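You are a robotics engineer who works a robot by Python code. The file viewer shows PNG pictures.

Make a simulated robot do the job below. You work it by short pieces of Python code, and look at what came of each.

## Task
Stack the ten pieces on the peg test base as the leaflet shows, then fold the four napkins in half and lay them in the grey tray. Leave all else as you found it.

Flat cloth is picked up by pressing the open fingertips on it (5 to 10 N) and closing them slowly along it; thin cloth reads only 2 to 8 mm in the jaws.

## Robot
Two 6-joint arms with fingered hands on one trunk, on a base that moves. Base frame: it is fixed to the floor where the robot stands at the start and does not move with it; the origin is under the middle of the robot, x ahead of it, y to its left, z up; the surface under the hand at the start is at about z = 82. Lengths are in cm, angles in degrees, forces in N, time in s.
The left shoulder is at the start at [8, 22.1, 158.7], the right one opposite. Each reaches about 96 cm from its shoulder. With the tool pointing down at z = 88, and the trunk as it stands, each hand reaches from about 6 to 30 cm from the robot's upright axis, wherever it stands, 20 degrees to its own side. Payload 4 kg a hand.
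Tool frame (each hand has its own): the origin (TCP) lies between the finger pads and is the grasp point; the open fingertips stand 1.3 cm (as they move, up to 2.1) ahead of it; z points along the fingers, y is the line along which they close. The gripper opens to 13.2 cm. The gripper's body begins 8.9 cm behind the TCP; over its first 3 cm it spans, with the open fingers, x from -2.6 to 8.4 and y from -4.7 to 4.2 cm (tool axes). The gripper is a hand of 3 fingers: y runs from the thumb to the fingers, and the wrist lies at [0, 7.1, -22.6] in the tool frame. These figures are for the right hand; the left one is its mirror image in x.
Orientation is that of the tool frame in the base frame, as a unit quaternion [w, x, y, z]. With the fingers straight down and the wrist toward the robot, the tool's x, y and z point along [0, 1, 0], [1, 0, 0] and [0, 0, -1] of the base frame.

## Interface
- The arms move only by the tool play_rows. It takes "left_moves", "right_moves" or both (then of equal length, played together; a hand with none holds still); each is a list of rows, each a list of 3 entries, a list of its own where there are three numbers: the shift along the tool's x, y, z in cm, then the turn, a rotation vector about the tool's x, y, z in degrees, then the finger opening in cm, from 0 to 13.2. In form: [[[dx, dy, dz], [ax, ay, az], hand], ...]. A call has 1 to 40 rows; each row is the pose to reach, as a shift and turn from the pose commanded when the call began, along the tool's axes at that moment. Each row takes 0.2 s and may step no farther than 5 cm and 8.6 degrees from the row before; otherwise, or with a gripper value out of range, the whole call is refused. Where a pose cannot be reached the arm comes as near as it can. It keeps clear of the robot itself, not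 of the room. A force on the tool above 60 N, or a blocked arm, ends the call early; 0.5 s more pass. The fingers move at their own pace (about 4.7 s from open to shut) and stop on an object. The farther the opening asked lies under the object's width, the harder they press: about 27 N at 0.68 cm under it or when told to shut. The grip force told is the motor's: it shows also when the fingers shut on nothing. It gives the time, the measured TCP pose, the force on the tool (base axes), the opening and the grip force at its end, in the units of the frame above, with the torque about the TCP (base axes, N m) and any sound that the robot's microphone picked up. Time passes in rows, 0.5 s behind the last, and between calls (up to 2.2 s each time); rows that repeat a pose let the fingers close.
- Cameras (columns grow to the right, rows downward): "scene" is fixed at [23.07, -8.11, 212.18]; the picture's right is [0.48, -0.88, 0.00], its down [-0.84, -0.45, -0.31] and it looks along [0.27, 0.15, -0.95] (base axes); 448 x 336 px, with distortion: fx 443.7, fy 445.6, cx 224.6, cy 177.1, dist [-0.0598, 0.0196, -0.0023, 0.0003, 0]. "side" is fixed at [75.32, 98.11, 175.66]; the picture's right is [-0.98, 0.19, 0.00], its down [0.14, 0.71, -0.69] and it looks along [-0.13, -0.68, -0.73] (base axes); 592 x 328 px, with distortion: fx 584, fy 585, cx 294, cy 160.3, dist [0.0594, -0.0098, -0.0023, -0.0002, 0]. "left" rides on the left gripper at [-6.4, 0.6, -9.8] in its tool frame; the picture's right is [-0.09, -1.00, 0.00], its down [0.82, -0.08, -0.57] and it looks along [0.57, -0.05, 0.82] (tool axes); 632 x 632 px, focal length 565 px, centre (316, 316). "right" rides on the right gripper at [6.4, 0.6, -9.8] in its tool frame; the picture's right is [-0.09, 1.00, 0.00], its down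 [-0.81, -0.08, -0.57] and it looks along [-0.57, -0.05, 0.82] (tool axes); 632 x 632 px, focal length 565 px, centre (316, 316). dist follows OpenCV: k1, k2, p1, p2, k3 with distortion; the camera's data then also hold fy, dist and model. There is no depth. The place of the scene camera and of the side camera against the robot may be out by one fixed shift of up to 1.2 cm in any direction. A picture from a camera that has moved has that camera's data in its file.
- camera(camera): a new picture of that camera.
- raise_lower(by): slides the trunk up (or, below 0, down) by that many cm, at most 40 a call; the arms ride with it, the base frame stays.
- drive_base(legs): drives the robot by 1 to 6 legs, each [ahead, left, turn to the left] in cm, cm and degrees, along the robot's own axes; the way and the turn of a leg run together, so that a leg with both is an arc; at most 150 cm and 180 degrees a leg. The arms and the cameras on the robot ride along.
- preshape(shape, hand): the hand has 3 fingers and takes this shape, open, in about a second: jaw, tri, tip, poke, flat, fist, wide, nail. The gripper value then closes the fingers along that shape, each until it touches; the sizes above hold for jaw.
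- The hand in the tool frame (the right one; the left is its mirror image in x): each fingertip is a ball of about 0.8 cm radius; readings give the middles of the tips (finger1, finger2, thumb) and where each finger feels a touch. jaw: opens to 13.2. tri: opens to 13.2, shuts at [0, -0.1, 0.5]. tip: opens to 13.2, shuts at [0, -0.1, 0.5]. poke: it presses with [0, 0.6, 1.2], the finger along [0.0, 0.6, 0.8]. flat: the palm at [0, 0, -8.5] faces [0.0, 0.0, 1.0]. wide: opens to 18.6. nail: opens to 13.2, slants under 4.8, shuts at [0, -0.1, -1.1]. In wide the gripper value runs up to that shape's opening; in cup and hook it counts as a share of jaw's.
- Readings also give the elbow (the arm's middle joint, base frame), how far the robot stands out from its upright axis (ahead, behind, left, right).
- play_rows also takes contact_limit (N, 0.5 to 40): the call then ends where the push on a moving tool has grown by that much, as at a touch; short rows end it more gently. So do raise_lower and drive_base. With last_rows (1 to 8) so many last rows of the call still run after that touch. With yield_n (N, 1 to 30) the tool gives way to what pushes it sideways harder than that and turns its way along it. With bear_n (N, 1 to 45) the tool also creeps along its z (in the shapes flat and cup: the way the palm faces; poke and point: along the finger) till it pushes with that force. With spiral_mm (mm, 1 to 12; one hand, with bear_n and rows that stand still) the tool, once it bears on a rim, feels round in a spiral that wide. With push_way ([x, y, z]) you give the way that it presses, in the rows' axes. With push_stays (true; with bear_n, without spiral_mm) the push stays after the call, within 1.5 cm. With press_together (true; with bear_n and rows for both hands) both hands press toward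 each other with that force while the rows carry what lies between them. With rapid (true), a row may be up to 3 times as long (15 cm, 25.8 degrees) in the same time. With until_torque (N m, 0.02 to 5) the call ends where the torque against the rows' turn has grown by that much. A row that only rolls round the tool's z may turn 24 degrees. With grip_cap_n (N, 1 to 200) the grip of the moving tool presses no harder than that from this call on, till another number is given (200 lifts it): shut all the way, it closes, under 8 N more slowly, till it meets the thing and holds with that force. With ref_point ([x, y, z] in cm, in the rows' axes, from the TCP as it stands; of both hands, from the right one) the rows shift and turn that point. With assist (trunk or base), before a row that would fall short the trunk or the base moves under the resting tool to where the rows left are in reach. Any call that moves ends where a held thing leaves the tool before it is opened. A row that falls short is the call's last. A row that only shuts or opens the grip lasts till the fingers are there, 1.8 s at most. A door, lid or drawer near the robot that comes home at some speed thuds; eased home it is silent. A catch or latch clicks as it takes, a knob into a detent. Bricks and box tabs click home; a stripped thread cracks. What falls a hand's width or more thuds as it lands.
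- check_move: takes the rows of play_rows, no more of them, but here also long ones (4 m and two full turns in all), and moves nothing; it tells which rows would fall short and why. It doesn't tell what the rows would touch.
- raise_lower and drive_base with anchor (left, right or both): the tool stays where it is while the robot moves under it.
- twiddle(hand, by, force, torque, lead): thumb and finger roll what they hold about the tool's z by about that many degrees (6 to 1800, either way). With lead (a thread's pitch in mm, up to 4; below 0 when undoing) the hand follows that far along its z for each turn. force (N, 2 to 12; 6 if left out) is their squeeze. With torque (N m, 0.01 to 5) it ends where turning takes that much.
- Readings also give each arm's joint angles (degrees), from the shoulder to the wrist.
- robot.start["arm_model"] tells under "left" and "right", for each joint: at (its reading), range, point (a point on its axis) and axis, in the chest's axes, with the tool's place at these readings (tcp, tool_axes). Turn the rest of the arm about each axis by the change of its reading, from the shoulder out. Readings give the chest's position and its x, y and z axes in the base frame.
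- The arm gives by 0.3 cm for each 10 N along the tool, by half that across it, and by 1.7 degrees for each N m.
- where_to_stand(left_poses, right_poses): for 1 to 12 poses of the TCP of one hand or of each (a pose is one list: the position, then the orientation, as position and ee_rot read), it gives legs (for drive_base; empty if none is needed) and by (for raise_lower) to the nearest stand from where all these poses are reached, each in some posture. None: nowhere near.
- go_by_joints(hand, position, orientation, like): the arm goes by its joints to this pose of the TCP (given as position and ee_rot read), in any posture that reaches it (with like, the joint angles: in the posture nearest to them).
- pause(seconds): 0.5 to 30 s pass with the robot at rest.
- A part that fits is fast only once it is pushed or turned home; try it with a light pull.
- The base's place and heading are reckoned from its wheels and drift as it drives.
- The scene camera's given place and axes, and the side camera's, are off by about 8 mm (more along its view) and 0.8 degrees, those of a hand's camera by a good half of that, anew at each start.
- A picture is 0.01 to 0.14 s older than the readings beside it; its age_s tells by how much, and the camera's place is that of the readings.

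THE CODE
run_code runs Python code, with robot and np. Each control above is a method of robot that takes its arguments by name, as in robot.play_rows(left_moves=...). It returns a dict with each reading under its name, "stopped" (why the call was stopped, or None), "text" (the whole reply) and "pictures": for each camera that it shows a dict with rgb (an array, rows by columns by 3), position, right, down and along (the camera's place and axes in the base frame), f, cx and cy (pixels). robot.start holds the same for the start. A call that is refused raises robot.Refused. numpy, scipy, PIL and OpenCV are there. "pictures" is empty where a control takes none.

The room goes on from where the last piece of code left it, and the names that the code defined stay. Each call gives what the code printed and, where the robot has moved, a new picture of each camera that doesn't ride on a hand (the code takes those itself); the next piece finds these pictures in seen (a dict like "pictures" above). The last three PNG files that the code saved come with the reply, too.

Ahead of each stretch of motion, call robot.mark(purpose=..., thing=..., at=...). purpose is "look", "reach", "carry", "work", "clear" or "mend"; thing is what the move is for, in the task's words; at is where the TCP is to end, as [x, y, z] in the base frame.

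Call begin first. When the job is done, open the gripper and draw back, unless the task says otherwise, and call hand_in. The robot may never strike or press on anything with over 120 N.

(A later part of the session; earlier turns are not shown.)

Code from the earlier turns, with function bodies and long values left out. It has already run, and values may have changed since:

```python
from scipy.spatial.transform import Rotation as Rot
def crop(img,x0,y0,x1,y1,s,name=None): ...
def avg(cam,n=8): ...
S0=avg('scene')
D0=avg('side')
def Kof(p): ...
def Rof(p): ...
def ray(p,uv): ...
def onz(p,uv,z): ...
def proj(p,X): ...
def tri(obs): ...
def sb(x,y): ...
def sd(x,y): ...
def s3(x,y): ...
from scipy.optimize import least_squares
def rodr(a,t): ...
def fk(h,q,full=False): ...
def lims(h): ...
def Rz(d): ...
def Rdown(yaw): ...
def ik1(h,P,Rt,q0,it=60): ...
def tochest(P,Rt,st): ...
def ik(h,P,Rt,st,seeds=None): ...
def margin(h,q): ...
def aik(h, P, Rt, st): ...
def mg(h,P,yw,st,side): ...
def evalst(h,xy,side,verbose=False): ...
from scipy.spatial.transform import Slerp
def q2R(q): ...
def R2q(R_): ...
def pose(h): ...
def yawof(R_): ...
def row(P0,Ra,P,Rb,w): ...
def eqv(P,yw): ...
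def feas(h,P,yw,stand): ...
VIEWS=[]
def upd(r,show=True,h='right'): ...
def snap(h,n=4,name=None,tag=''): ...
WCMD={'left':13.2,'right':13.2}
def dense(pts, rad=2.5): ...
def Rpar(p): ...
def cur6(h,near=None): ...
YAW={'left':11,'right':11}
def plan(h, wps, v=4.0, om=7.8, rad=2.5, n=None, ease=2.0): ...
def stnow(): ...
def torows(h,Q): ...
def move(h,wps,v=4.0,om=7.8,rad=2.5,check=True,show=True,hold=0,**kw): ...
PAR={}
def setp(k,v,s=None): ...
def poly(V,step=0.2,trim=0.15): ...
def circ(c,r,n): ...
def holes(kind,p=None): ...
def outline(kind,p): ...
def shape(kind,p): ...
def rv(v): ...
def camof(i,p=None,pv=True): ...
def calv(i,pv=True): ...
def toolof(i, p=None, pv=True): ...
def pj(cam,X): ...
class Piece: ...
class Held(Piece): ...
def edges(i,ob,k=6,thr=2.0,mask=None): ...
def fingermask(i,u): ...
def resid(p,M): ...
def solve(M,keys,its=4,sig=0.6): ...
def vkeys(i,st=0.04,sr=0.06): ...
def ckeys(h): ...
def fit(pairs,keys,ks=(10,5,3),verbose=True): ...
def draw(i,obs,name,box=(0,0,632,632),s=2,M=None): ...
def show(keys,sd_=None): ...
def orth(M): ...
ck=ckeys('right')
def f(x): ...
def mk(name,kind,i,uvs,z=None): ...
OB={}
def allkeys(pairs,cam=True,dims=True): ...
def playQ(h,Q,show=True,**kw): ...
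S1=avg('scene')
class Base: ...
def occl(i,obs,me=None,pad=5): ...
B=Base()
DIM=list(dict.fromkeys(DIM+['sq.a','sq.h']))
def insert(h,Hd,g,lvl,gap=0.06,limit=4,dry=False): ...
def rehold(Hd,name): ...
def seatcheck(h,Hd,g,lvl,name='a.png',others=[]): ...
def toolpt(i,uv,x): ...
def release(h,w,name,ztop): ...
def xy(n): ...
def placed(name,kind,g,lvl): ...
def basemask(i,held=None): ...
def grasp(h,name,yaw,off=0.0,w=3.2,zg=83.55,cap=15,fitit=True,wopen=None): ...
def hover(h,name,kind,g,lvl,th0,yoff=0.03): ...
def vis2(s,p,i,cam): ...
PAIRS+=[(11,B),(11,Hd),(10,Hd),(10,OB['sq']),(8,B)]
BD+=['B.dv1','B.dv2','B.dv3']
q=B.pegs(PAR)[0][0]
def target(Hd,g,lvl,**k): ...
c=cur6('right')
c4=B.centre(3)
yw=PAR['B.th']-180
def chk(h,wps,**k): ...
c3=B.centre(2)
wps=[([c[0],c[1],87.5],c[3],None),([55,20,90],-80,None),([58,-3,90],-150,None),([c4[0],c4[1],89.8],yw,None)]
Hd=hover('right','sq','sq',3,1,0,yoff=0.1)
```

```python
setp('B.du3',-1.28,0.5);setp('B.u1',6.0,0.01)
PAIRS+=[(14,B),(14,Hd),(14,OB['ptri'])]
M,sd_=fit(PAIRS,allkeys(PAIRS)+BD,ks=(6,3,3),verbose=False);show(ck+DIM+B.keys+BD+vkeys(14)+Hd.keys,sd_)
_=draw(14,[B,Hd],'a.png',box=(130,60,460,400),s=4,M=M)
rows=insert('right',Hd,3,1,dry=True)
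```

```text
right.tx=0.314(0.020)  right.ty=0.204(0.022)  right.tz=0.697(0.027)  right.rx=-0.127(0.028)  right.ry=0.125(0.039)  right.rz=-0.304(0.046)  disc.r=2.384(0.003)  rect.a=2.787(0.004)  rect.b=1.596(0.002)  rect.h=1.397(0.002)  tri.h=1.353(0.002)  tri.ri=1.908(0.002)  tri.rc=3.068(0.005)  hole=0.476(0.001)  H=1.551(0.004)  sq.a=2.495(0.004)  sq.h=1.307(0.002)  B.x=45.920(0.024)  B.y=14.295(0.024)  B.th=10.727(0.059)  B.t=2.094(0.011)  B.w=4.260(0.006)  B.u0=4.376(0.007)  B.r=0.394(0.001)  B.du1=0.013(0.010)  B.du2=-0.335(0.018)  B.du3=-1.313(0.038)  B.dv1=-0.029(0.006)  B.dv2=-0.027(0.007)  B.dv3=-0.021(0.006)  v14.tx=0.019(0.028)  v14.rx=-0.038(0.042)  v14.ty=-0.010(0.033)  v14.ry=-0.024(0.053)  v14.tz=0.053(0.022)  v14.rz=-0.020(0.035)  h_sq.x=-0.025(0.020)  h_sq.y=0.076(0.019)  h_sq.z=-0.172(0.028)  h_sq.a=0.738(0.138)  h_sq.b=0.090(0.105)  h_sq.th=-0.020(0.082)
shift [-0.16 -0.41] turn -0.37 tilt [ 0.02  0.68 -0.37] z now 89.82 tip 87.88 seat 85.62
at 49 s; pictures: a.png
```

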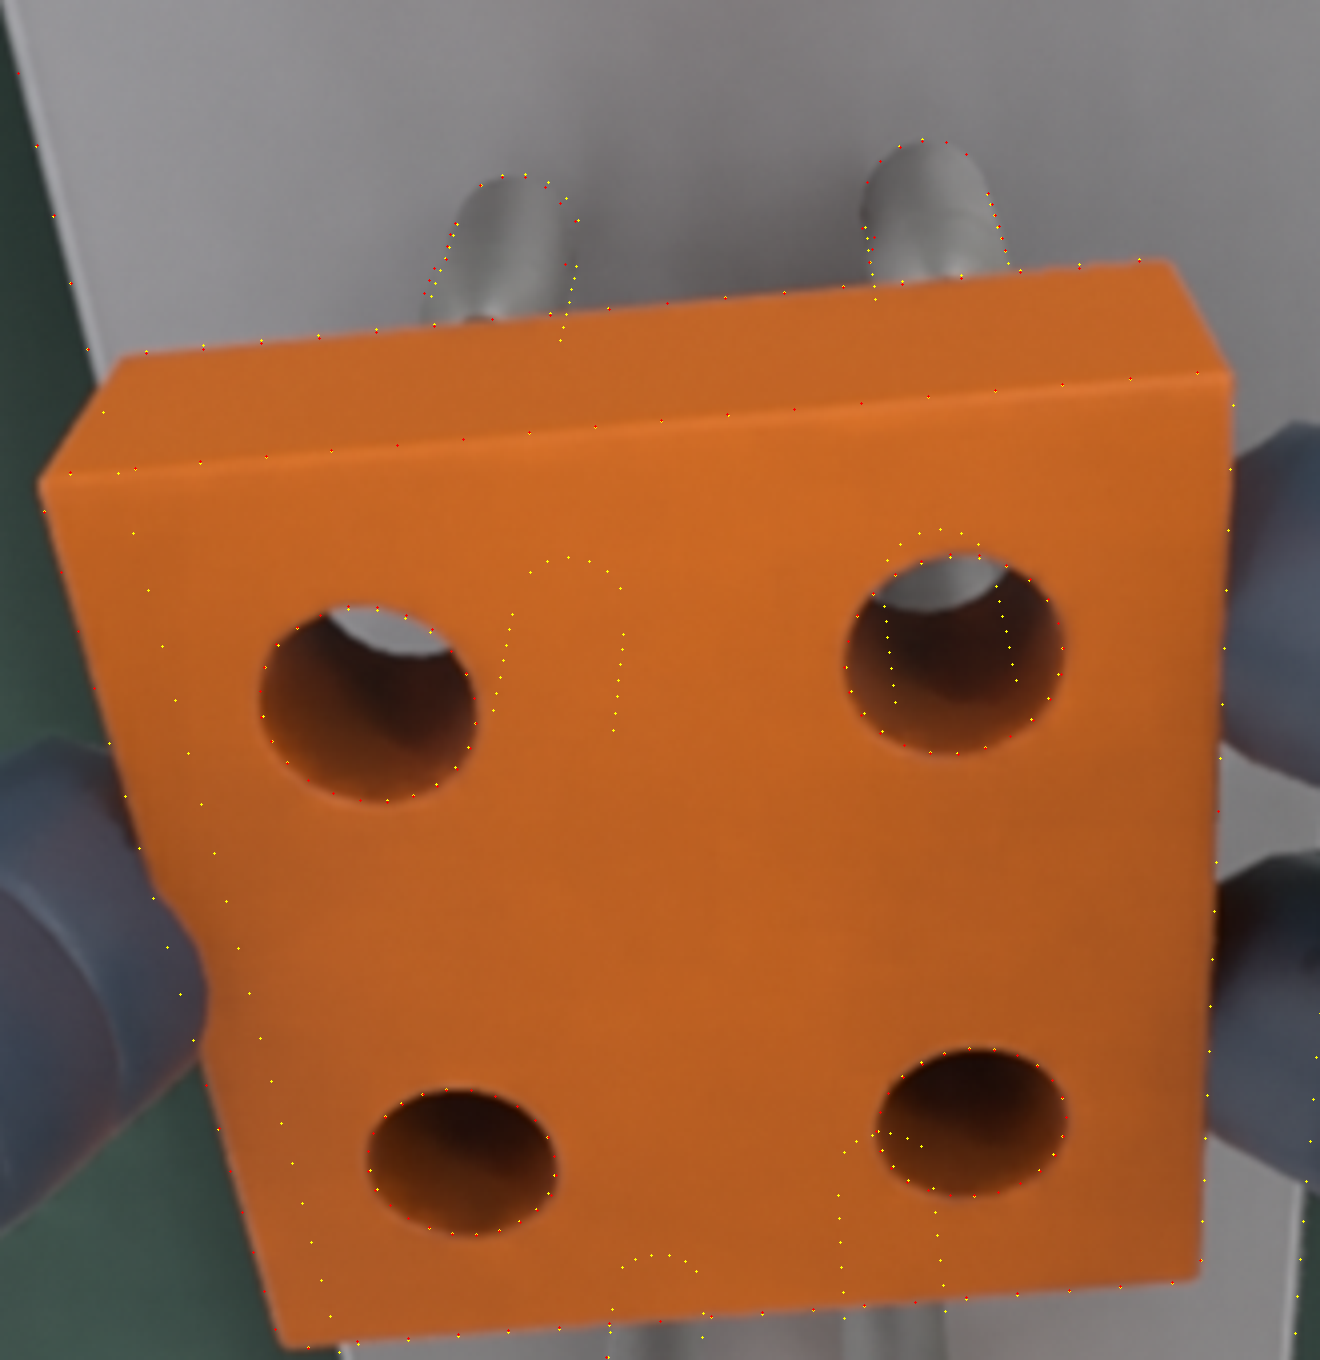

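```python
r=insert('right',Hd,3,1,gap=0.1)
v=snap('right',name='r1.png');print(len(VIEWS)-1)
# feasibility of the triangle poses, with a slight outward lean of the tool
def tiltv(yaw,a): return (Rdown(yaw)[:,0]*a)[:2].tolist()
for a in (0,-3,-5,-7):
    print(a,[None if (q:=aik('right',P,Rdown(y)@rv(np.array([a,0,0.])),stnow())) is None else q.round(0).tolist() for P,y in [([*c3[:2],90.2],-49.2),([*c3[:2],87.3],-49.2),([*xy('ptri'),83.6],-46.2),([37.3,34.3,83.6],-64),([37.3,34.3,90],-64)]])
```

```text
shift [-0.16 -0.41] turn -0.37 tilt [ 0.02  0.68 -0.37] z now 89.82 tip 87.88 seat 85.62
t 52.3 right [49.93 -7.04 85.71] yaw -169.20 tilt [-0.73  0.01] F [1.0, 0.2, 2.2] w 4.61 g 14.6 stop None base [15.5, 24.94, 10.8] chest 158.66
    ['right_touch: [[1.19, 2.62, 0.51], [-1.2, 2.59, 0.45], [-0.01, -2.42, 0.5]]', "right joints allow a turn about the tool's z of: [30.0, -310.0]"]
left to go 0.09 lateral [-0.08  0.01]
15
0 [[31.0, -15.0, 97.0, 20.0, -116.0, 32.0], [31.0, -14.0, 91.0, 19.0, -111.0, 30.0], None, [-50.0, -13.0, 83.0, 41.0, -53.0, 105.0], [-50.0, -16.0, 97.0, 36.0, -62.0, 113.0]]
-3 [[30.0, -17.0, 99.0, 19.0, -113.0, 33.0], [30.0, -16.0, 93.0, 18.0, -109.0, 31.0], None, [-52.0, -12.0, 83.0, 36.0, -53.0, 109.0], [-52.0, -15.0, 97.0, 32.0, -62.0, 117.0]]
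-5 [[29.0, -18.0, 100.0, 18.0, -111.0, 33.0], [29.0, -17.0, 94.0, 18.0, -107.0, 32.0], None, [-54.0, -11.0, 83.0, 33.0, -54.0, 112.0], [-54.0, -15.0, 97.0, 30.0, -63.0, 119.0]]
-7 [[28.0, -19.0, 101.0, 18.0, -109.0, 34.0], [28.0, -18.0, 95.0, 17.0, -105.0, 32.0], [-5.0, 29.0, 31.0, 29.0, -78.0, 51.0], [-55.0, -11.0, 82.0, 31.0, -54.0, 115.0], [-55.0, -14.0, 96.0, 27.0, -64.0, 121.0]]
at 52 s; pictures: scene, side, r1.png
```

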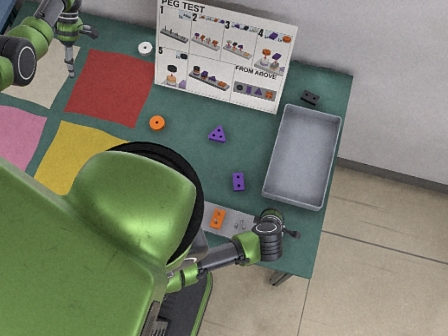

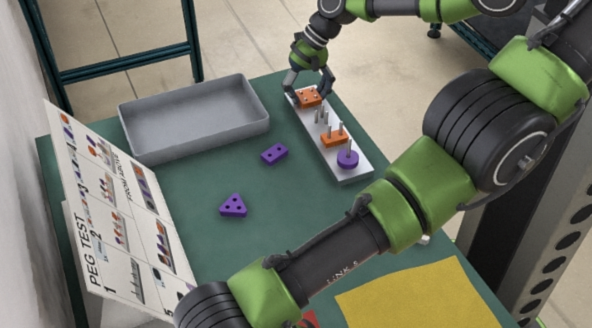

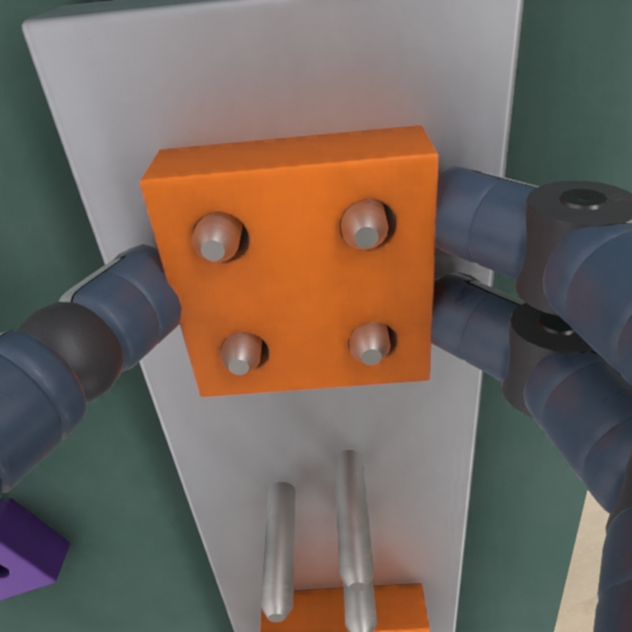

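```python
placed('sq','sq',3,1)
OB['wtri']=Piece('wtri','tri',37.2,34.05,116.5)
c=release('right',5.7,'orange square',90)
yw=-63.5;pg=np.array(xy('wtri'))+Rdown(yw)[:2,1]*-0.58;tl=tiltv(yw,-4)
robot.mark(purpose='reach',thing='white triangle',at=[*pg.tolist(),83.6])
wps=[([c[0],c[1],90],c[3],5.7),([58,-2,91],-145,6.0),([55,21,91],-85,6.4),([pg[0],pg[1],90],yw,6.5,tl),([pg[0],pg[1],87],yw,6.5,tl)]
print(chk('right',wps,rad=[2,5,7,2.5]))
r=move('right',wps,rad=[2,5,7,2.5])
v=snap('right',name='r1.png');print(len(VIEWS)-1)
M,sd_=fit([(len(VIEWS)-1,OB['wtri'])],OB['wtri'].keys,ks=(14,8,4,3));show(OB['wtri'].keys);_=draw(len(VIEWS)-1,[OB['wtri']],'a.png',M=M,s=1)
```

```text
t 53.5 right [49.92 -7.04 85.67] yaw -169.29 tilt [-0.73  0.01] F [1.0, -0.1, 1.0] w 5.62 g 0.0 stop None base [15.5, 24.94, 10.8] chest 158.66
    ['left_mean force: [0.32, -0.61, -0.35]', 'right_mean force: [0.85, -0.09, 1.4]', "right joints allow a turn about the tool's z of: [30.0, -310.0]"]
ok
t 58.1 right [36.82 34.57 87.04] yaw -63.41 tilt [ 1.87 -3.44] F [0.7, -0.1, 0.6] w 6.37 g 0.1 stop None base [15.5, 24.94, 10.8] chest 158.66
    ["right joints allow a turn about the tool's z of: [30.0, -110.0]"]
16
16/wtri:167,0.19
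wtri.x=37.293  wtri.y=34.096  wtri.th=115.570
at 58 s; pictures: scene, side, r1.png, a.png
```

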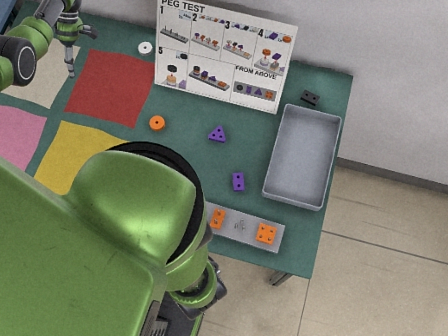

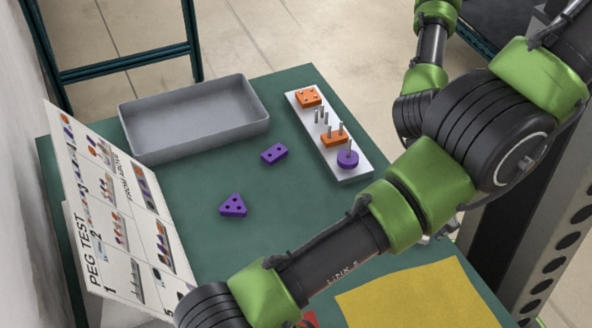

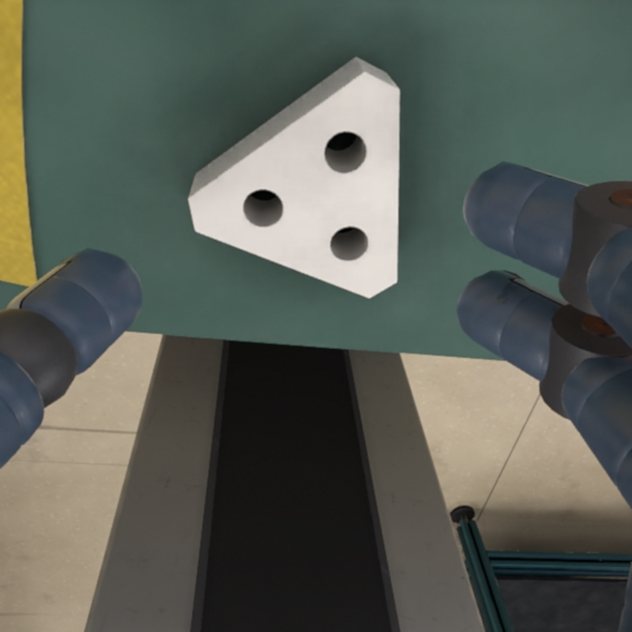

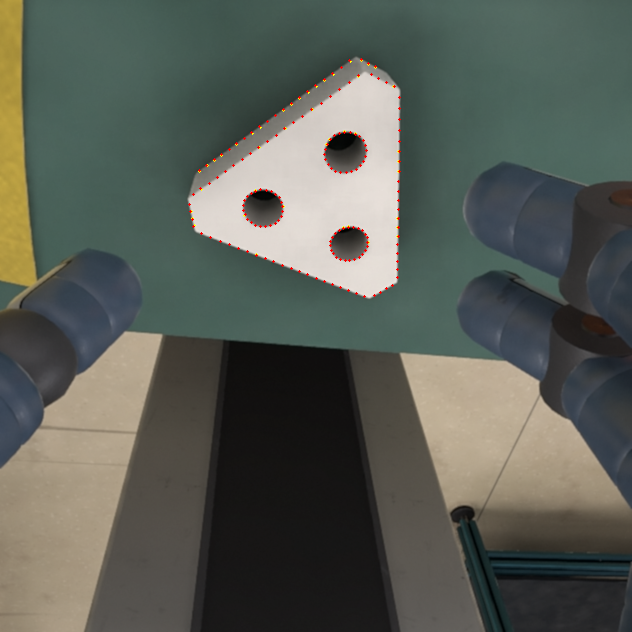

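```python
def grasp(h,name,yaw,off=0.0,w=3.2,zg=83.55,cap=15,fitit=True,wopen=None,lean=0):
    i=len(VIEWS)-1 if VIEWS[-1]['h']==h else len(VIEWS)-2;o=OB[name]
    if fitit:
        M,sd_=fit([(i,o)],o.keys,ks=(14,8,4,3));show(o.keys);draw(i,[o],'a.png',M=M,s=1)
    P,Rt=toolof(i);yw=yaw(PAR[name+'.th']) if callable(yaw) else yaw
    Pg=np.r_[xy(name),zg]+Rdown(yw)[:,1]*off;Rg=Rdown(yw)@rv(np.array([lean,0,0.]))
    print('shift',Pg-P,'turn %.2f'%((yw-yawof(Rt)+180)%360-180))
    sl=Slerp([0,1],Rot.from_matrix([Rt,Rg]));rows=[];n=int(np.ceil((P[2]-zg-0.5)/0.5));wopen=wopen or w+1.1
    zs=list(np.linspace(P[2],zg+0.5,n+1)[1:])+[zg+0.25,zg+0.08,zg]
    for z in zs:
        f=min(1,(P[2]-z)/max(P[2]-85.3,0.5));rows.append(row(P,Rt,np.r_[P[:2]+f*(Pg[:2]-P[:2]),z],sl(f).as_matrix(),wopen))
    t=robot.check_move(**{h+'_moves':rows})['text'].split('\n')[0];assert 'short' not in t,t
    r=robot.play_rows(**{h+'_moves':rows},contact_limit=5);upd(r,True,h);YAW[h]=cur6(h)[3]
    assert r[h+'_position'][2]<zg+0.25,'stopped high'
    r=robot.play_rows(**{h+'_moves':[[[0,0,0],[0,0,0],w-1.0]]*2},grip_cap_n=cap);WCMD[h]=w-1.0;upd(r,True,h);print(r[h+'_fingertips'])
    return r
yp=PAR['B.th']-60;c3=B.centre(2);p3=c3[:2]+Rdown(yp)[:2,1]*-0.66;tl3=tiltv(yp,-4)
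def triwps(c,zh): return [([c[0],c[1],88],c[3],None,c[4:6]),([54,21,zh],-58,None,tl3),([56.5,3,zh],yp,None,tl3),([p3[0],p3[1],zh],yp,None,tl3)]
t=chk('right',triwps(cur6('right'),90.3)[1:]+[([p3[0],p3[1],85.7],yp,None,tl3)],rad=[7,5,0.5]);print(t);assert t=='ok'
r=grasp('right','wtri',lambda th:th-180,off=-0.6,w=4.97,zg=83.58,lean=-4,fitit=False)
robot.mark(purpose='carry',thing='white triangle',at=[*p3.tolist(),85.7])
r=move('right',triwps(cur6('right'),90.3),rad=[3,7,5])
v=snap('right',name='r1.png');print(len(VIEWS)-1)
```

```text
ok
shift [ 0.21  0.07 -3.46] turn -1.02
t 60.3 right [37.07 34.68 83.67] yaw -64.21 tilt [ 1.65 -3.62] F [0.4, -0.7, 2.1] w 6.01 g 0.0 stop None base [15.5, 24.94, 10.8] chest 158.66
    ['right_touch: [-, -, [0.22, -4.27, 1.4]]', "right joints allow a turn about the tool's z of: [30.0, -310.0]"]
t 61.8 right [37.11 34.67 83.62] yaw -64.21 tilt [ 1.65 -3.62] F [0.6, 1.2, 2.4] w 4.61 g 14.8 stop None base [15.5, 24.94, 10.8] chest 158.66
    ['left_mean force: [-0.21, -0.49, -0.75]', 'right_mean force: [0.18, 0.73, 3.1]', 'right_touch: [[1.25, 2.49, 0.39], [-1.13, 2.36, 0.47], [0.01, -2.63, 0.48]]', "right joints allow a turn about the tool's z of: [30.0, -310.0]"]
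[[1.19, 3.1, 0.5], [-1.23, 3.04, 0.56], [-0.05, -3.16, 0.28]]
t 65.4 right [47.92  1.04 90.28] yaw -49.36 tilt [ 2.64 -3.17] F [0.8, -0.1, 0.2] w 4.61 g 14.4 stop None base [15.5, 24.94, 10.8] chest 158.66
    ['right_touch: [[1.22, 2.49, 0.43], [-1.13, 2.52, 0.45], [0.02, -2.49, 0.38]]', "right joints allow a turn about the tool's z of: [50.0, -10.0]"]
17
at 65 s; pictures: scene, side, r1.png
```

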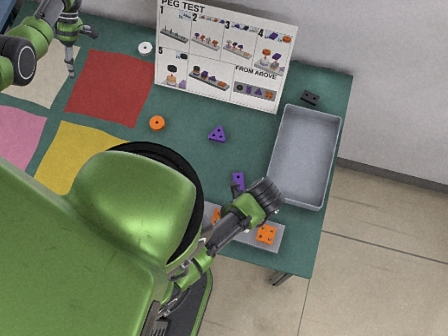

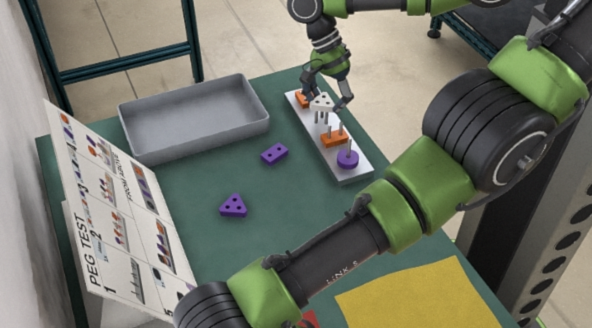

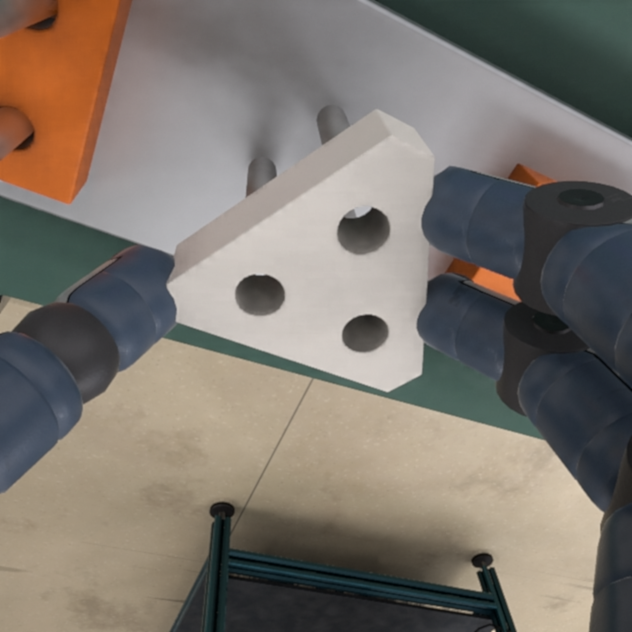

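```python
def hover(h,name,kind,g,lvl,th0,yoff=0.03,a0=0.7,i=None):
    i=len(VIEWS)-1 if i is None else i;Hd=Held('h_'+name,kind,[0,yoff,-0.1],th0,(a0,0))
    M,sd_=fit([(i,Hd)],Hd.keys,ks=(14,8,4,3));show(Hd.keys,sd_)
    basemask(i,Hd);prs=[(i,B),(i,Hd)]
    M,sd_=fit(prs,vkeys(i,0.05,0.06),ks=(8,4,3));show(vkeys(i));draw(i,[B,Hd],'a.png',M=M)
    P,Rt,Pg,Rg,d=target(Hd,g,lvl,i=i);print('shift',Pg-P,'turn',d);return Hd
_t2=target
TF=[0.95]
def target(Hd,g,lvl,**k): return _t2(Hd,g,lvl,tiltfix=TF[0],**k)
Hd=hover('right','wtri','tri',2,1,180,yoff=0.65,a0=4)
rows=insert('right',Hd,2,1,dry=True);print(robot.check_move(right_moves=rows)['text'])
```

```text
17/h_wtri:144,0.17
h_wtri.x=-0.047(0.006)  h_wtri.y=0.569(0.002)  h_wtri.z=-0.029(0.010)  h_wtri.a=4.174(0.169)  h_wtri.b=0.542(0.143)  h_wtri.th=178.635(0.083)
17/base:42,0.25  17/h_wtri:144,0.17
v17.tx=0.060  v17.rx=-0.001  v17.ty=-0.090  v17.ry=-0.000  v17.tz=0.052  v17.rz=-0.007
shift [ 0.16  0.1  -4.6 ] turn 1.5050421162844003
shift [0.16 0.1 ] turn 1.51 tilt [-0.17  0.32  1.51] z now 90.33 tip 89.53 seat 85.73
every row is in reach
right fingertips at the last pose, as now bent (base frame): [[51.0, -0.4, 85.5], [49.2, -1.9, 85.5], [46.0, 3.4, 85.3]]
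at 65 s; pictures: scene, side, a.png
```

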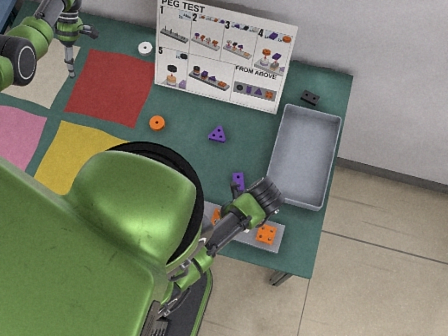

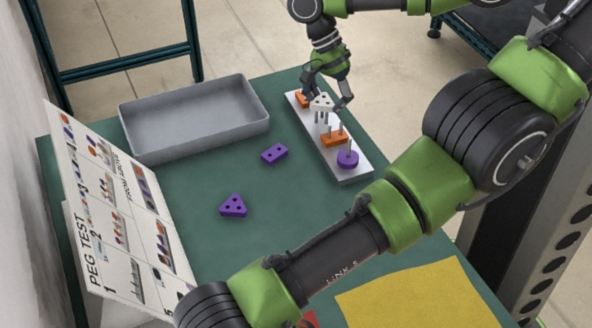

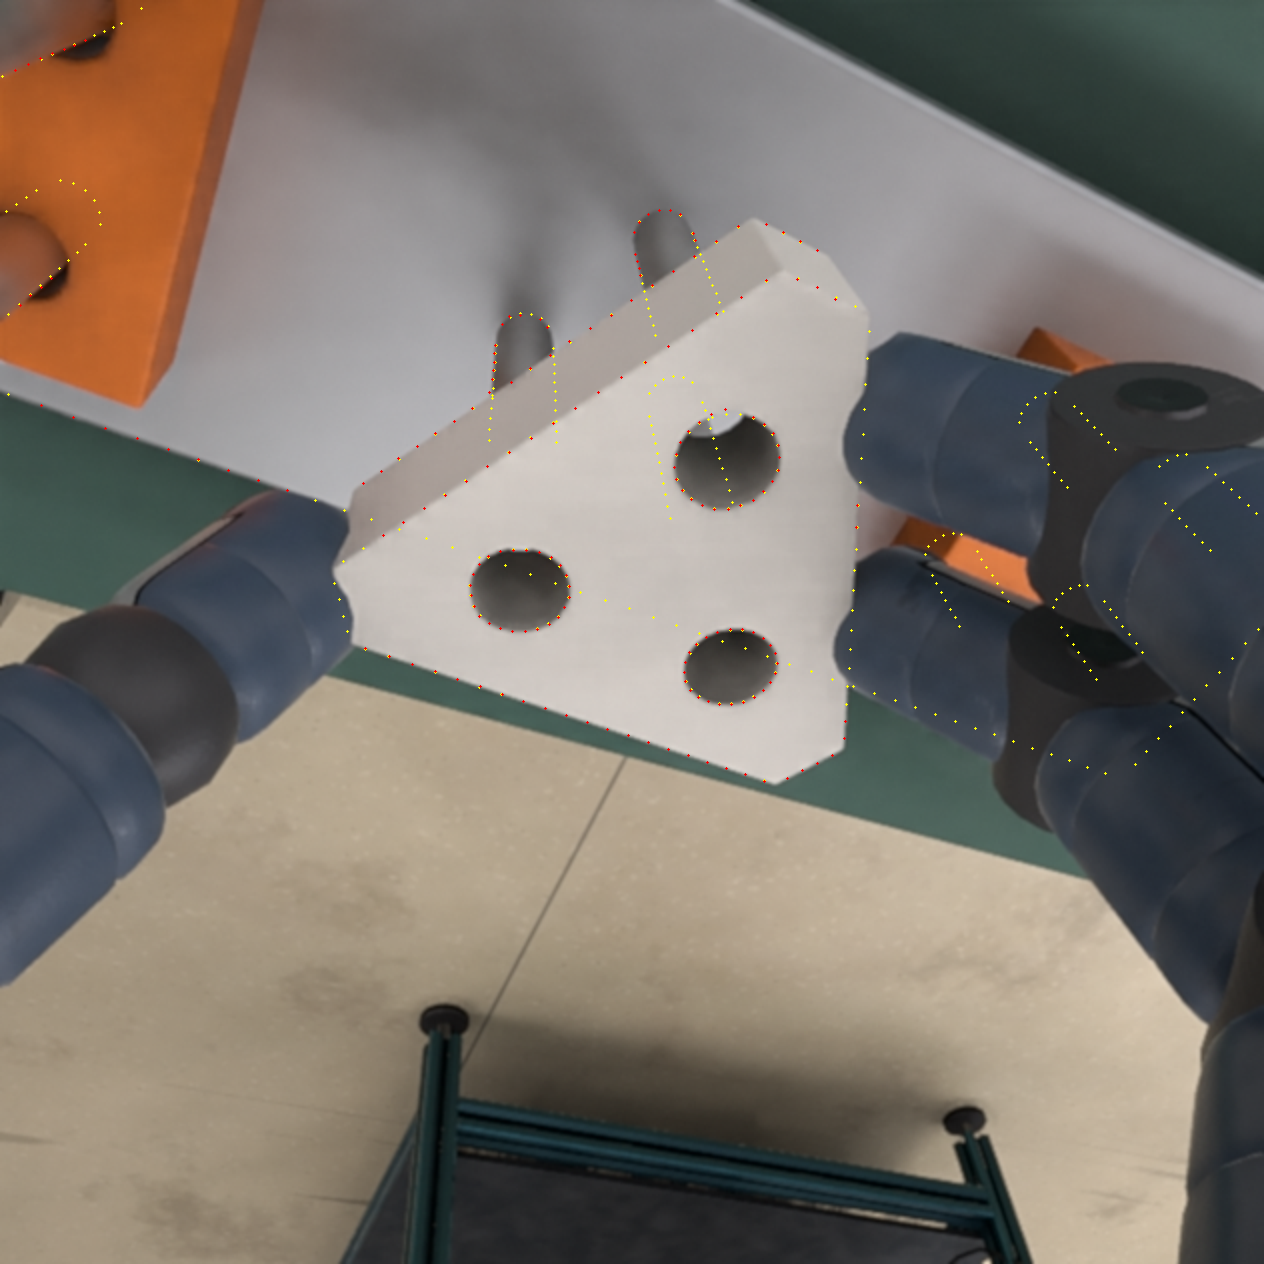

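```python
def insert(h,Hd,g,lvl,gap=0.1,limit=4,dry=False,i=None):
    P,Rt,Pg,Rg,d=target(Hd,g,lvl,i=i)
    ztip=Pg[2]+(4-g-lvl+1)*1.6+0.55
    print('shift',Pg[:2]-P[:2],'turn %.2f'%d,'tilt',np.degrees(Rot.from_matrix(Rg@Rt.T).as_rotvec()),'z now %.2f tip %.2f seat %.2f'%(P[2],ztip,Pg[2]))
    zs=[];z=P[2];zend=Pg[2]+gap
    while z>zend+1e-6:
        stp=0.2 if ztip-0.45<z<ztip+0.9 else 0.5
        if z-zend<0.6: stp=0.2
        z=max(z-stp,zend);zs.append(z)
    sl=Slerp([0,1],Rot.from_matrix([Rt,Rg]));rows=[];zf=min(ztip+0.9,P[2]-0.2)
    for z in zs:
        f=min(1,(P[2]-z)/(P[2]-zf)*1.3);rows.append(row(P,Rt,np.r_[P[:2]+f*(Pg[:2]-P[:2]),z],sl(f).as_matrix(),WCMD[h]))
    if dry: return rows
    t=robot.check_move(**{h+'_moves':rows})['text'].split('\n')[0];assert 'short' not in t,t
    r=robot.play_rows(**{h+'_moves':rows},contact_limit=limit);upd(r,True,h);YAW[h]=cur6(h)[3];print('left to go %.2f'%(r[h+'_position'][2]-Pg[2]),'lateral',np.array(r[h+'_position'][:2])-Pg[:2]);return r
r=insert('right',Hd,2,1,gap=0.1)
v=snap('right',name='r1.png');print(len(VIEWS)-1)
```

```text
shift [0.16 0.1 ] turn 1.51 tilt [-0.17  0.32  1.51] z now 90.33 tip 89.48 seat 85.73
t 68.5 right [48.1   1.1  85.87] yaw -47.75 tilt [ 2.43 -3.11] F [1.0, 0.3, 1.4] w 4.57 g 15.4 stop None base [15.5, 24.94, 10.8] chest 158.67
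    ['right_touch: [[1.29, 2.37, 0.34], [-1.06, 2.44, 0.44], [-0.01, -2.66, 0.41]]', "right joints allow a turn about the tool's z of: [70.0, -210.0]"]
left to go 0.14 lateral [-0.05  0.05]
18
at 68 s; pictures: scene, side, r1.png
```

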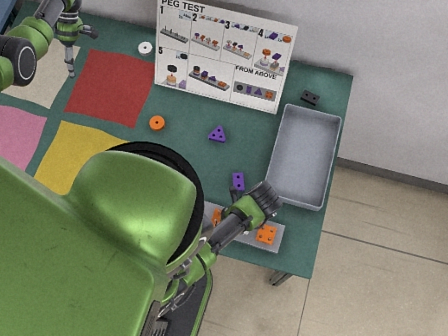

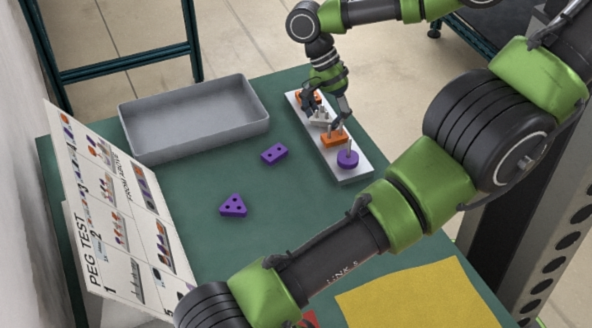

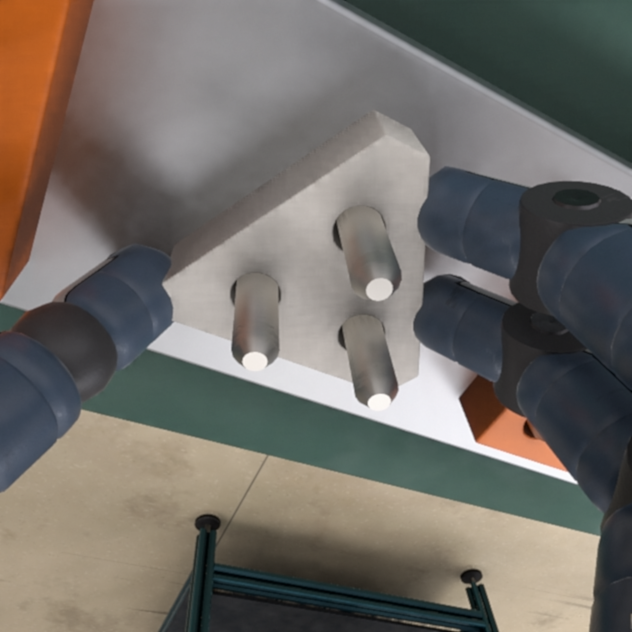

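```python
placed('wtri','tri',2,1)
c=release('right',5.6,'white triangle',90)
yw=PAR['ptri.th']-60;pg=np.array(xy('ptri'))+Rdown(yw)[:2,1]*-0.6;tl=tiltv(yw,-4)
robot.mark(purpose='reach',thing='purple triangle',at=[*pg.tolist(),83.6])
wps=[([c[0],c[1],90.3],c[3],5.6,c[4:6]),([57,4,90.3],yw,6.0,tl),([pg[0],pg[1],89.5],yw,6.4,tl),([pg[0],pg[1],87],yw,6.4,tl)]
print(chk('right',wps,rad=[1.2,5,2]));print(chk('right',wps+[([pg[0],pg[1],83.6],yw,6.4,tl)],rad=[1.2,5,2,.1]))
print(aik('right',[*pg,87],Rpar([0,0,0,yw,*tl]),stnow()))
```

```text
t 69.5 right [48.1   1.07 85.86] yaw -47.75 tilt [ 2.43 -3.11] F [1.0, -0.4, 1.9] w 5.44 g 0.1 stop None base [15.5, 24.94, 10.8] chest 158.66
    ['left_mean force: [0.25, -0.76, -0.17]', 'right_mean force: [1.12, -0.22, 1.95]', 'right_touch: [-, -, [0.11, -3.98, 1.36]]', "right joints allow a turn about the tool's z of: [70.0, -210.0]"]
ok
ok
[ -4.21  23.54  45.19  30.49 -88.1   54.89]
at 70 s; pictures: scene, side
```

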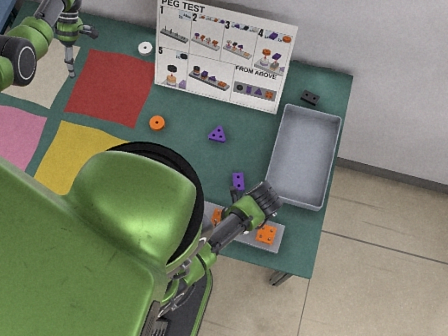

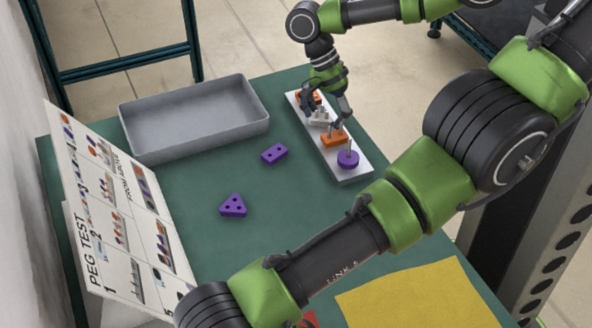

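```python
r=move('right',wps,rad=[1.2,5,2])
v=snap('right',name='r0.png');print(len(VIEWS)-1)
r=grasp('right','ptri',lambda th:th-60,off=-0.6,w=4.97,zg=83.66,lean=-4)
c=cur6('right');p3=B.centre(2)[:2]+Rdown(yp)[:2,1]*-0.57
robot.mark(purpose='carry',thing='purple triangle',at=[*p3.tolist(),87.4])
r=move('right',[([c[0],c[1],88],c[3],None,c[4:6]),([57,3.5,90.5],yp,None,tl3),([p3[0],p3[1],90.5],yp,None,tl3)],rad=[3,5])
v=snap('right',name='r1.png');print(len(VIEWS)-1)
Hd=hover('right','ptri','tri',2,2,180,yoff=0.58,a0=4)
```

```text
t 72.9 right [71.22 21.39 86.93] yaw -46.53 tilt [ 2.7  -2.75] F [0.8, -0.7, 0.8] w 6.41 g 0.0 stop None base [15.5, 24.94, 10.8] chest 158.66
    ["right joints allow a turn about the tool's z of: [100.0, -240.0]"]
19
19/ptri:168,0.15
ptri.x=71.553  ptri.y=20.965  ptri.th=13.765
shift [-0.08  0.01 -3.27] turn 0.24
t 75.1 right [71.16 21.33 83.72] yaw -46.41 tilt [ 2.76 -3.21] F [1.2, -0.4, 2.5] w 5.98 g 0.1 stop None base [15.5, 24.94, 10.8] chest 158.67
    ['right_touch: [-, -, [0.23, -4.13, 1.38]]', "right joints allow a turn about the tool's z of: [100.0, -10.0]"]
t 76.9 right [71.1  21.36 83.71] yaw -46.41 tilt [ 2.76 -3.21] F [1.3, -0.4, 0.4] w 4.57 g 14.9 stop None base [15.5, 24.94, 10.8] chest 158.66
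    ['left_mean force: [0.08, -0.41, -0.2]', 'right_mean force: [1.13, -0.3, 0.93]', 'right_touch: [[1.18, 2.43, 0.4], [-1.12, 2.45, 0.48], [-0.05, -2.57, 0.42]]', "right joints allow a turn about the tool's z of: [100.0, -10.0]"]
[[1.27, 2.92, 0.45], [-1.18, 2.9, 0.49], [0.02, -3.21, 0.27]]
t 80.3 right [48.18  0.92 90.41] yaw -48.89 tilt [ 2.68 -2.91] F [0.6, 0.4, -0.1] w 4.57 g 15.6 stop None base [15.5, 24.94, 10.8] chest 158.66
    ['right_touch: [[1.16, 2.41, 0.4], [-1.17, 2.44, 0.54], [0.01, -2.58, 0.32]]', "right joints allow a turn about the tool's z of: [50.0, 0.0]"]
20
20/h_ptri:144,0.28
h_ptri.x=0.041(0.006)  h_ptri.y=0.453(0.002)  h_ptri.z=0.014(0.010)  h_ptri.a=4.383(0.190)  h_ptri.b=0.688(0.147)  h_ptri.th=179.754(0.094)
20/base:17,0.14  20/h_ptri:144,0.28
v20.tx=0.001  v20.rx=-0.006  v20.ty=-0.104  v20.ry=-0.006  v20.tz=-0.015  v20.rz=0.013
shift [-0.02  0.09 -3.02] turn -0.13028778918739192
at 80 s; pictures: scene, side, r0.png, r1.png, a.png
```

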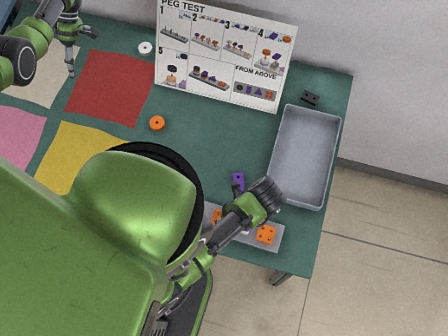

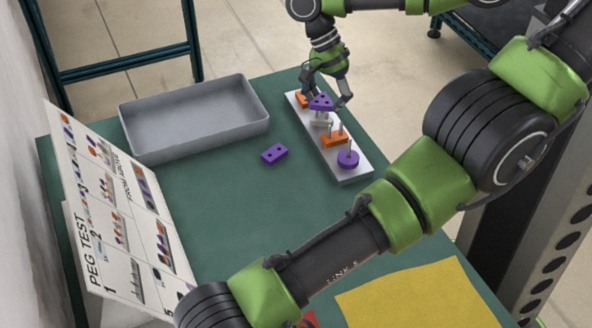

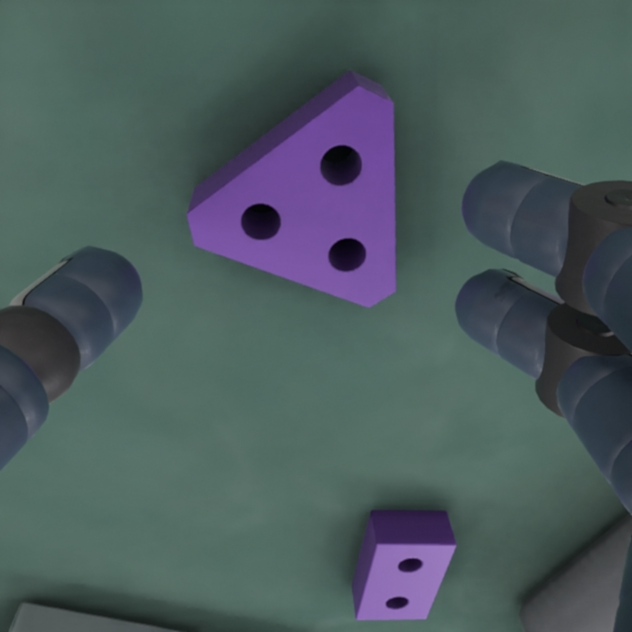

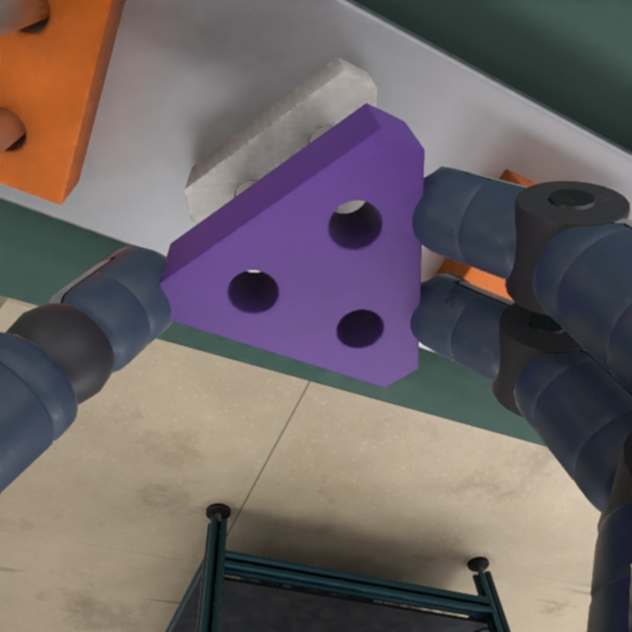

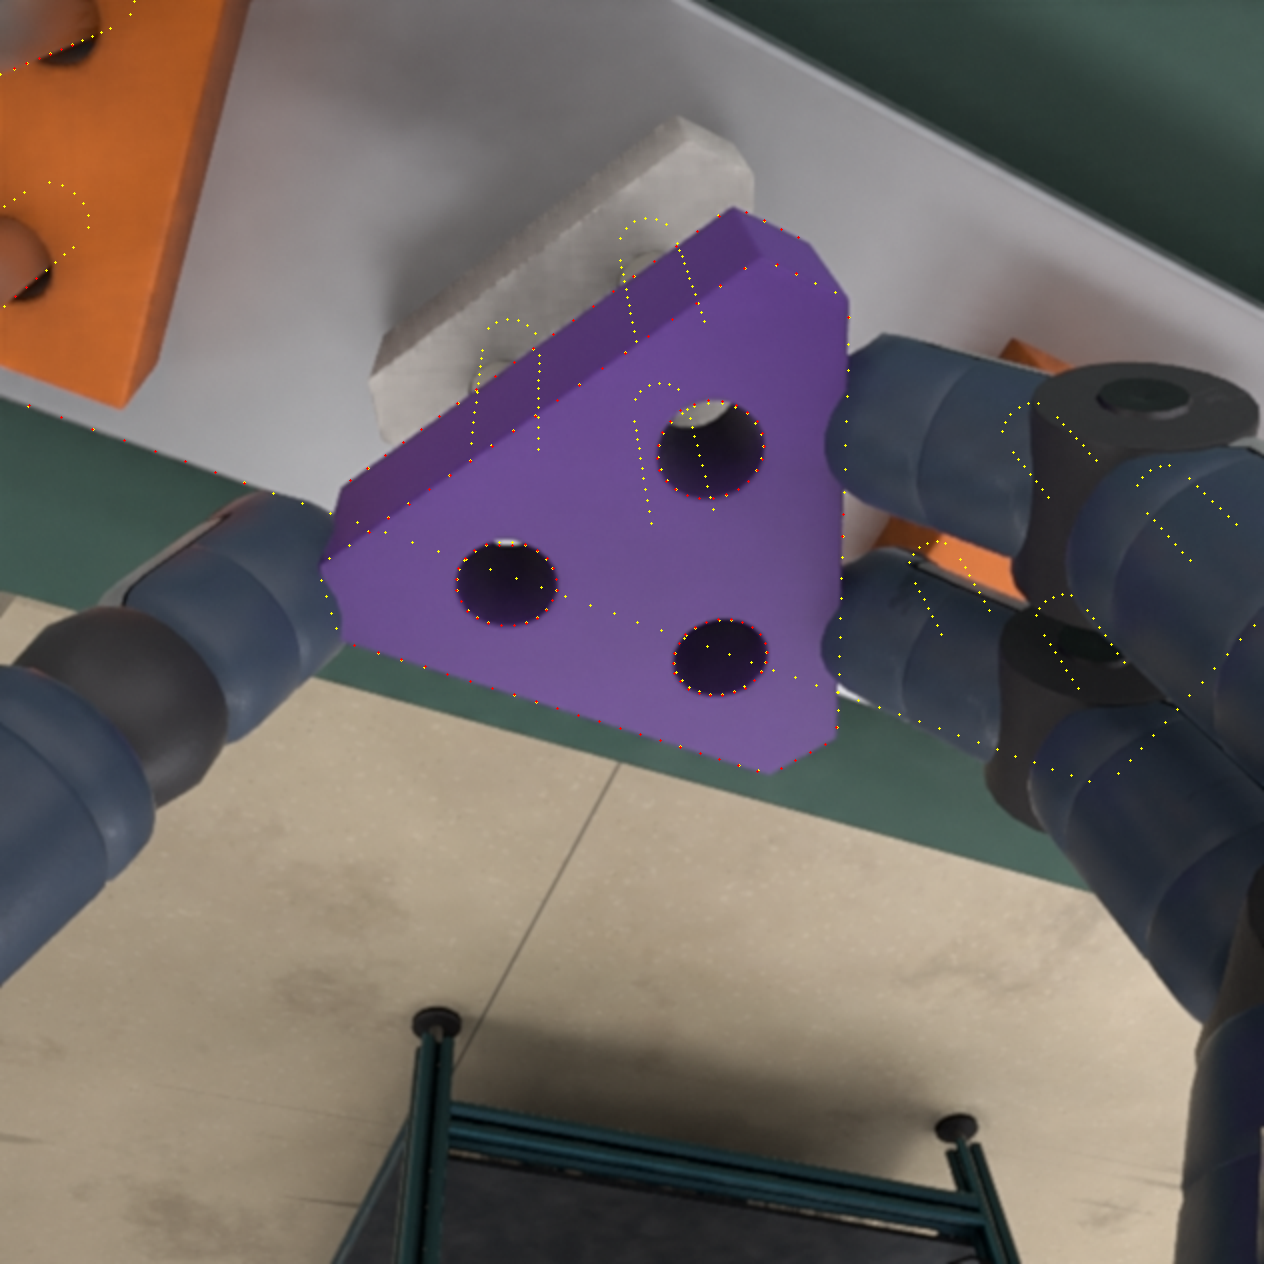

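```python
r=insert('right',Hd,2,2,gap=0.08)
v=snap('right',name='r1.png');print(len(VIEWS)-1)
# where the far pieces lie: tie the scene camera to the hand camera's frame with the pieces already measured
known=[('pdisc',sb(1032,142)),('ptri',np.mean([sb(832,142),sb(796,176),sb(846,186)],0)),('orect',np.mean([sb(689,424),sb(666,480)],0)),('prect',np.mean([sb(967,467),sb(972,528)],0)),('sq',np.mean([sb(409,602),sb(469,595),sb(475,652),sb(415,660)],0)),('wtri',np.mean([sb(148,678),sb(198,654),sb(191,706)],0))]
def fixcam(p,obs):
    def mkc(x):
        q=dict(p);Rc=Rof(p).T@rv(x[3:]);q.update(position=p['position']+x[:3],right=Rc[:,0],down=Rc[:,1],along=Rc[:,2]);return q
    s=least_squares(lambda x:np.r_[np.concatenate([(proj(mkc(x),X)-uv)/0.3 for X,uv in obs]),x[:3]/1.0,x[3:]/0.6],np.zeros(6));print(s.x,(s.fun[:-6]*.3).round(1));return mkc(s.x)
SC=fixcam(S0,[(np.r_[xy(n),83.7],uv) for n,uv in known])
kn2=[('pdisc',sd(605,543)),('ptri',np.mean([sd(682,621),sd(716,623),sd(704,599)],0)),('orect',np.mean([sd(896,577),sd(934,567)],0)),('sq',np.mean([sd(1104,622),sd(1073,602),sd(1096,580),sd(1127,600)],0)),('wtri',np.mean([sd(1265,700),sd(1229,688),sd(1255,671)],0))]
DC=fixcam(D0,[(np.r_[xy(n),83.7],uv) for n,uv in kn2])
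crop(S1['rgb'],295,82,325,112,20,'a.png');crop(S1['rgb'],130,32,170,72,20,'b.png')
print('kdisc',onz(SC,sb(354,407),83.7),onz(DC,sd(1037,719),83.7),'odisc',onz(DC,sd(836,842),83.7),'wdisc',onz(SC,s3(435,143),83.7))
```

```text
shift [-0.02  0.09] turn -0.13 tilt [-0.7   0.33 -0.13] z now 90.40 tip 89.53 seat 87.38
t 83.1 right [48.1   0.98 87.53] yaw -48.87 tilt [ 2.3  -3.54] F [0.5, 0.0, 0.4] w 4.57 g 14.8 stop None base [15.5, 24.94, 10.8] chest 158.66
    ['right_touch: [[1.19, 2.45, 0.4], [-1.11, 2.31, 0.46], [0.01, -2.58, 0.41]]', "right joints allow a turn about the tool's z of: [60.0, -210.0]"]
left to go 0.15 lateral [-0.06  0.07]
21
[-0.71 -0.31  1.48 -0.01 -0.05  0.04] [ 0.1 -0.2 -0.   0.1  0.  -0.   0.   0.1 -0.   0.  -0.1 -0. ]
[-0.49 -0.65 -0.18  0.32  0.38  0.21] [ 0.   0.1  0.1 -0.1 -0.2 -0.   0.1  0.  -0.   0. ]
kdisc [51.56 33.86 83.7 ] [51.52 33.89 83.7 ] odisc [65.83 40.29 83.7 ] wdisc [87.87 58.35 83.7 ]
at 83 s; pictures: scene, side, r1.png, a.png, b.png
```

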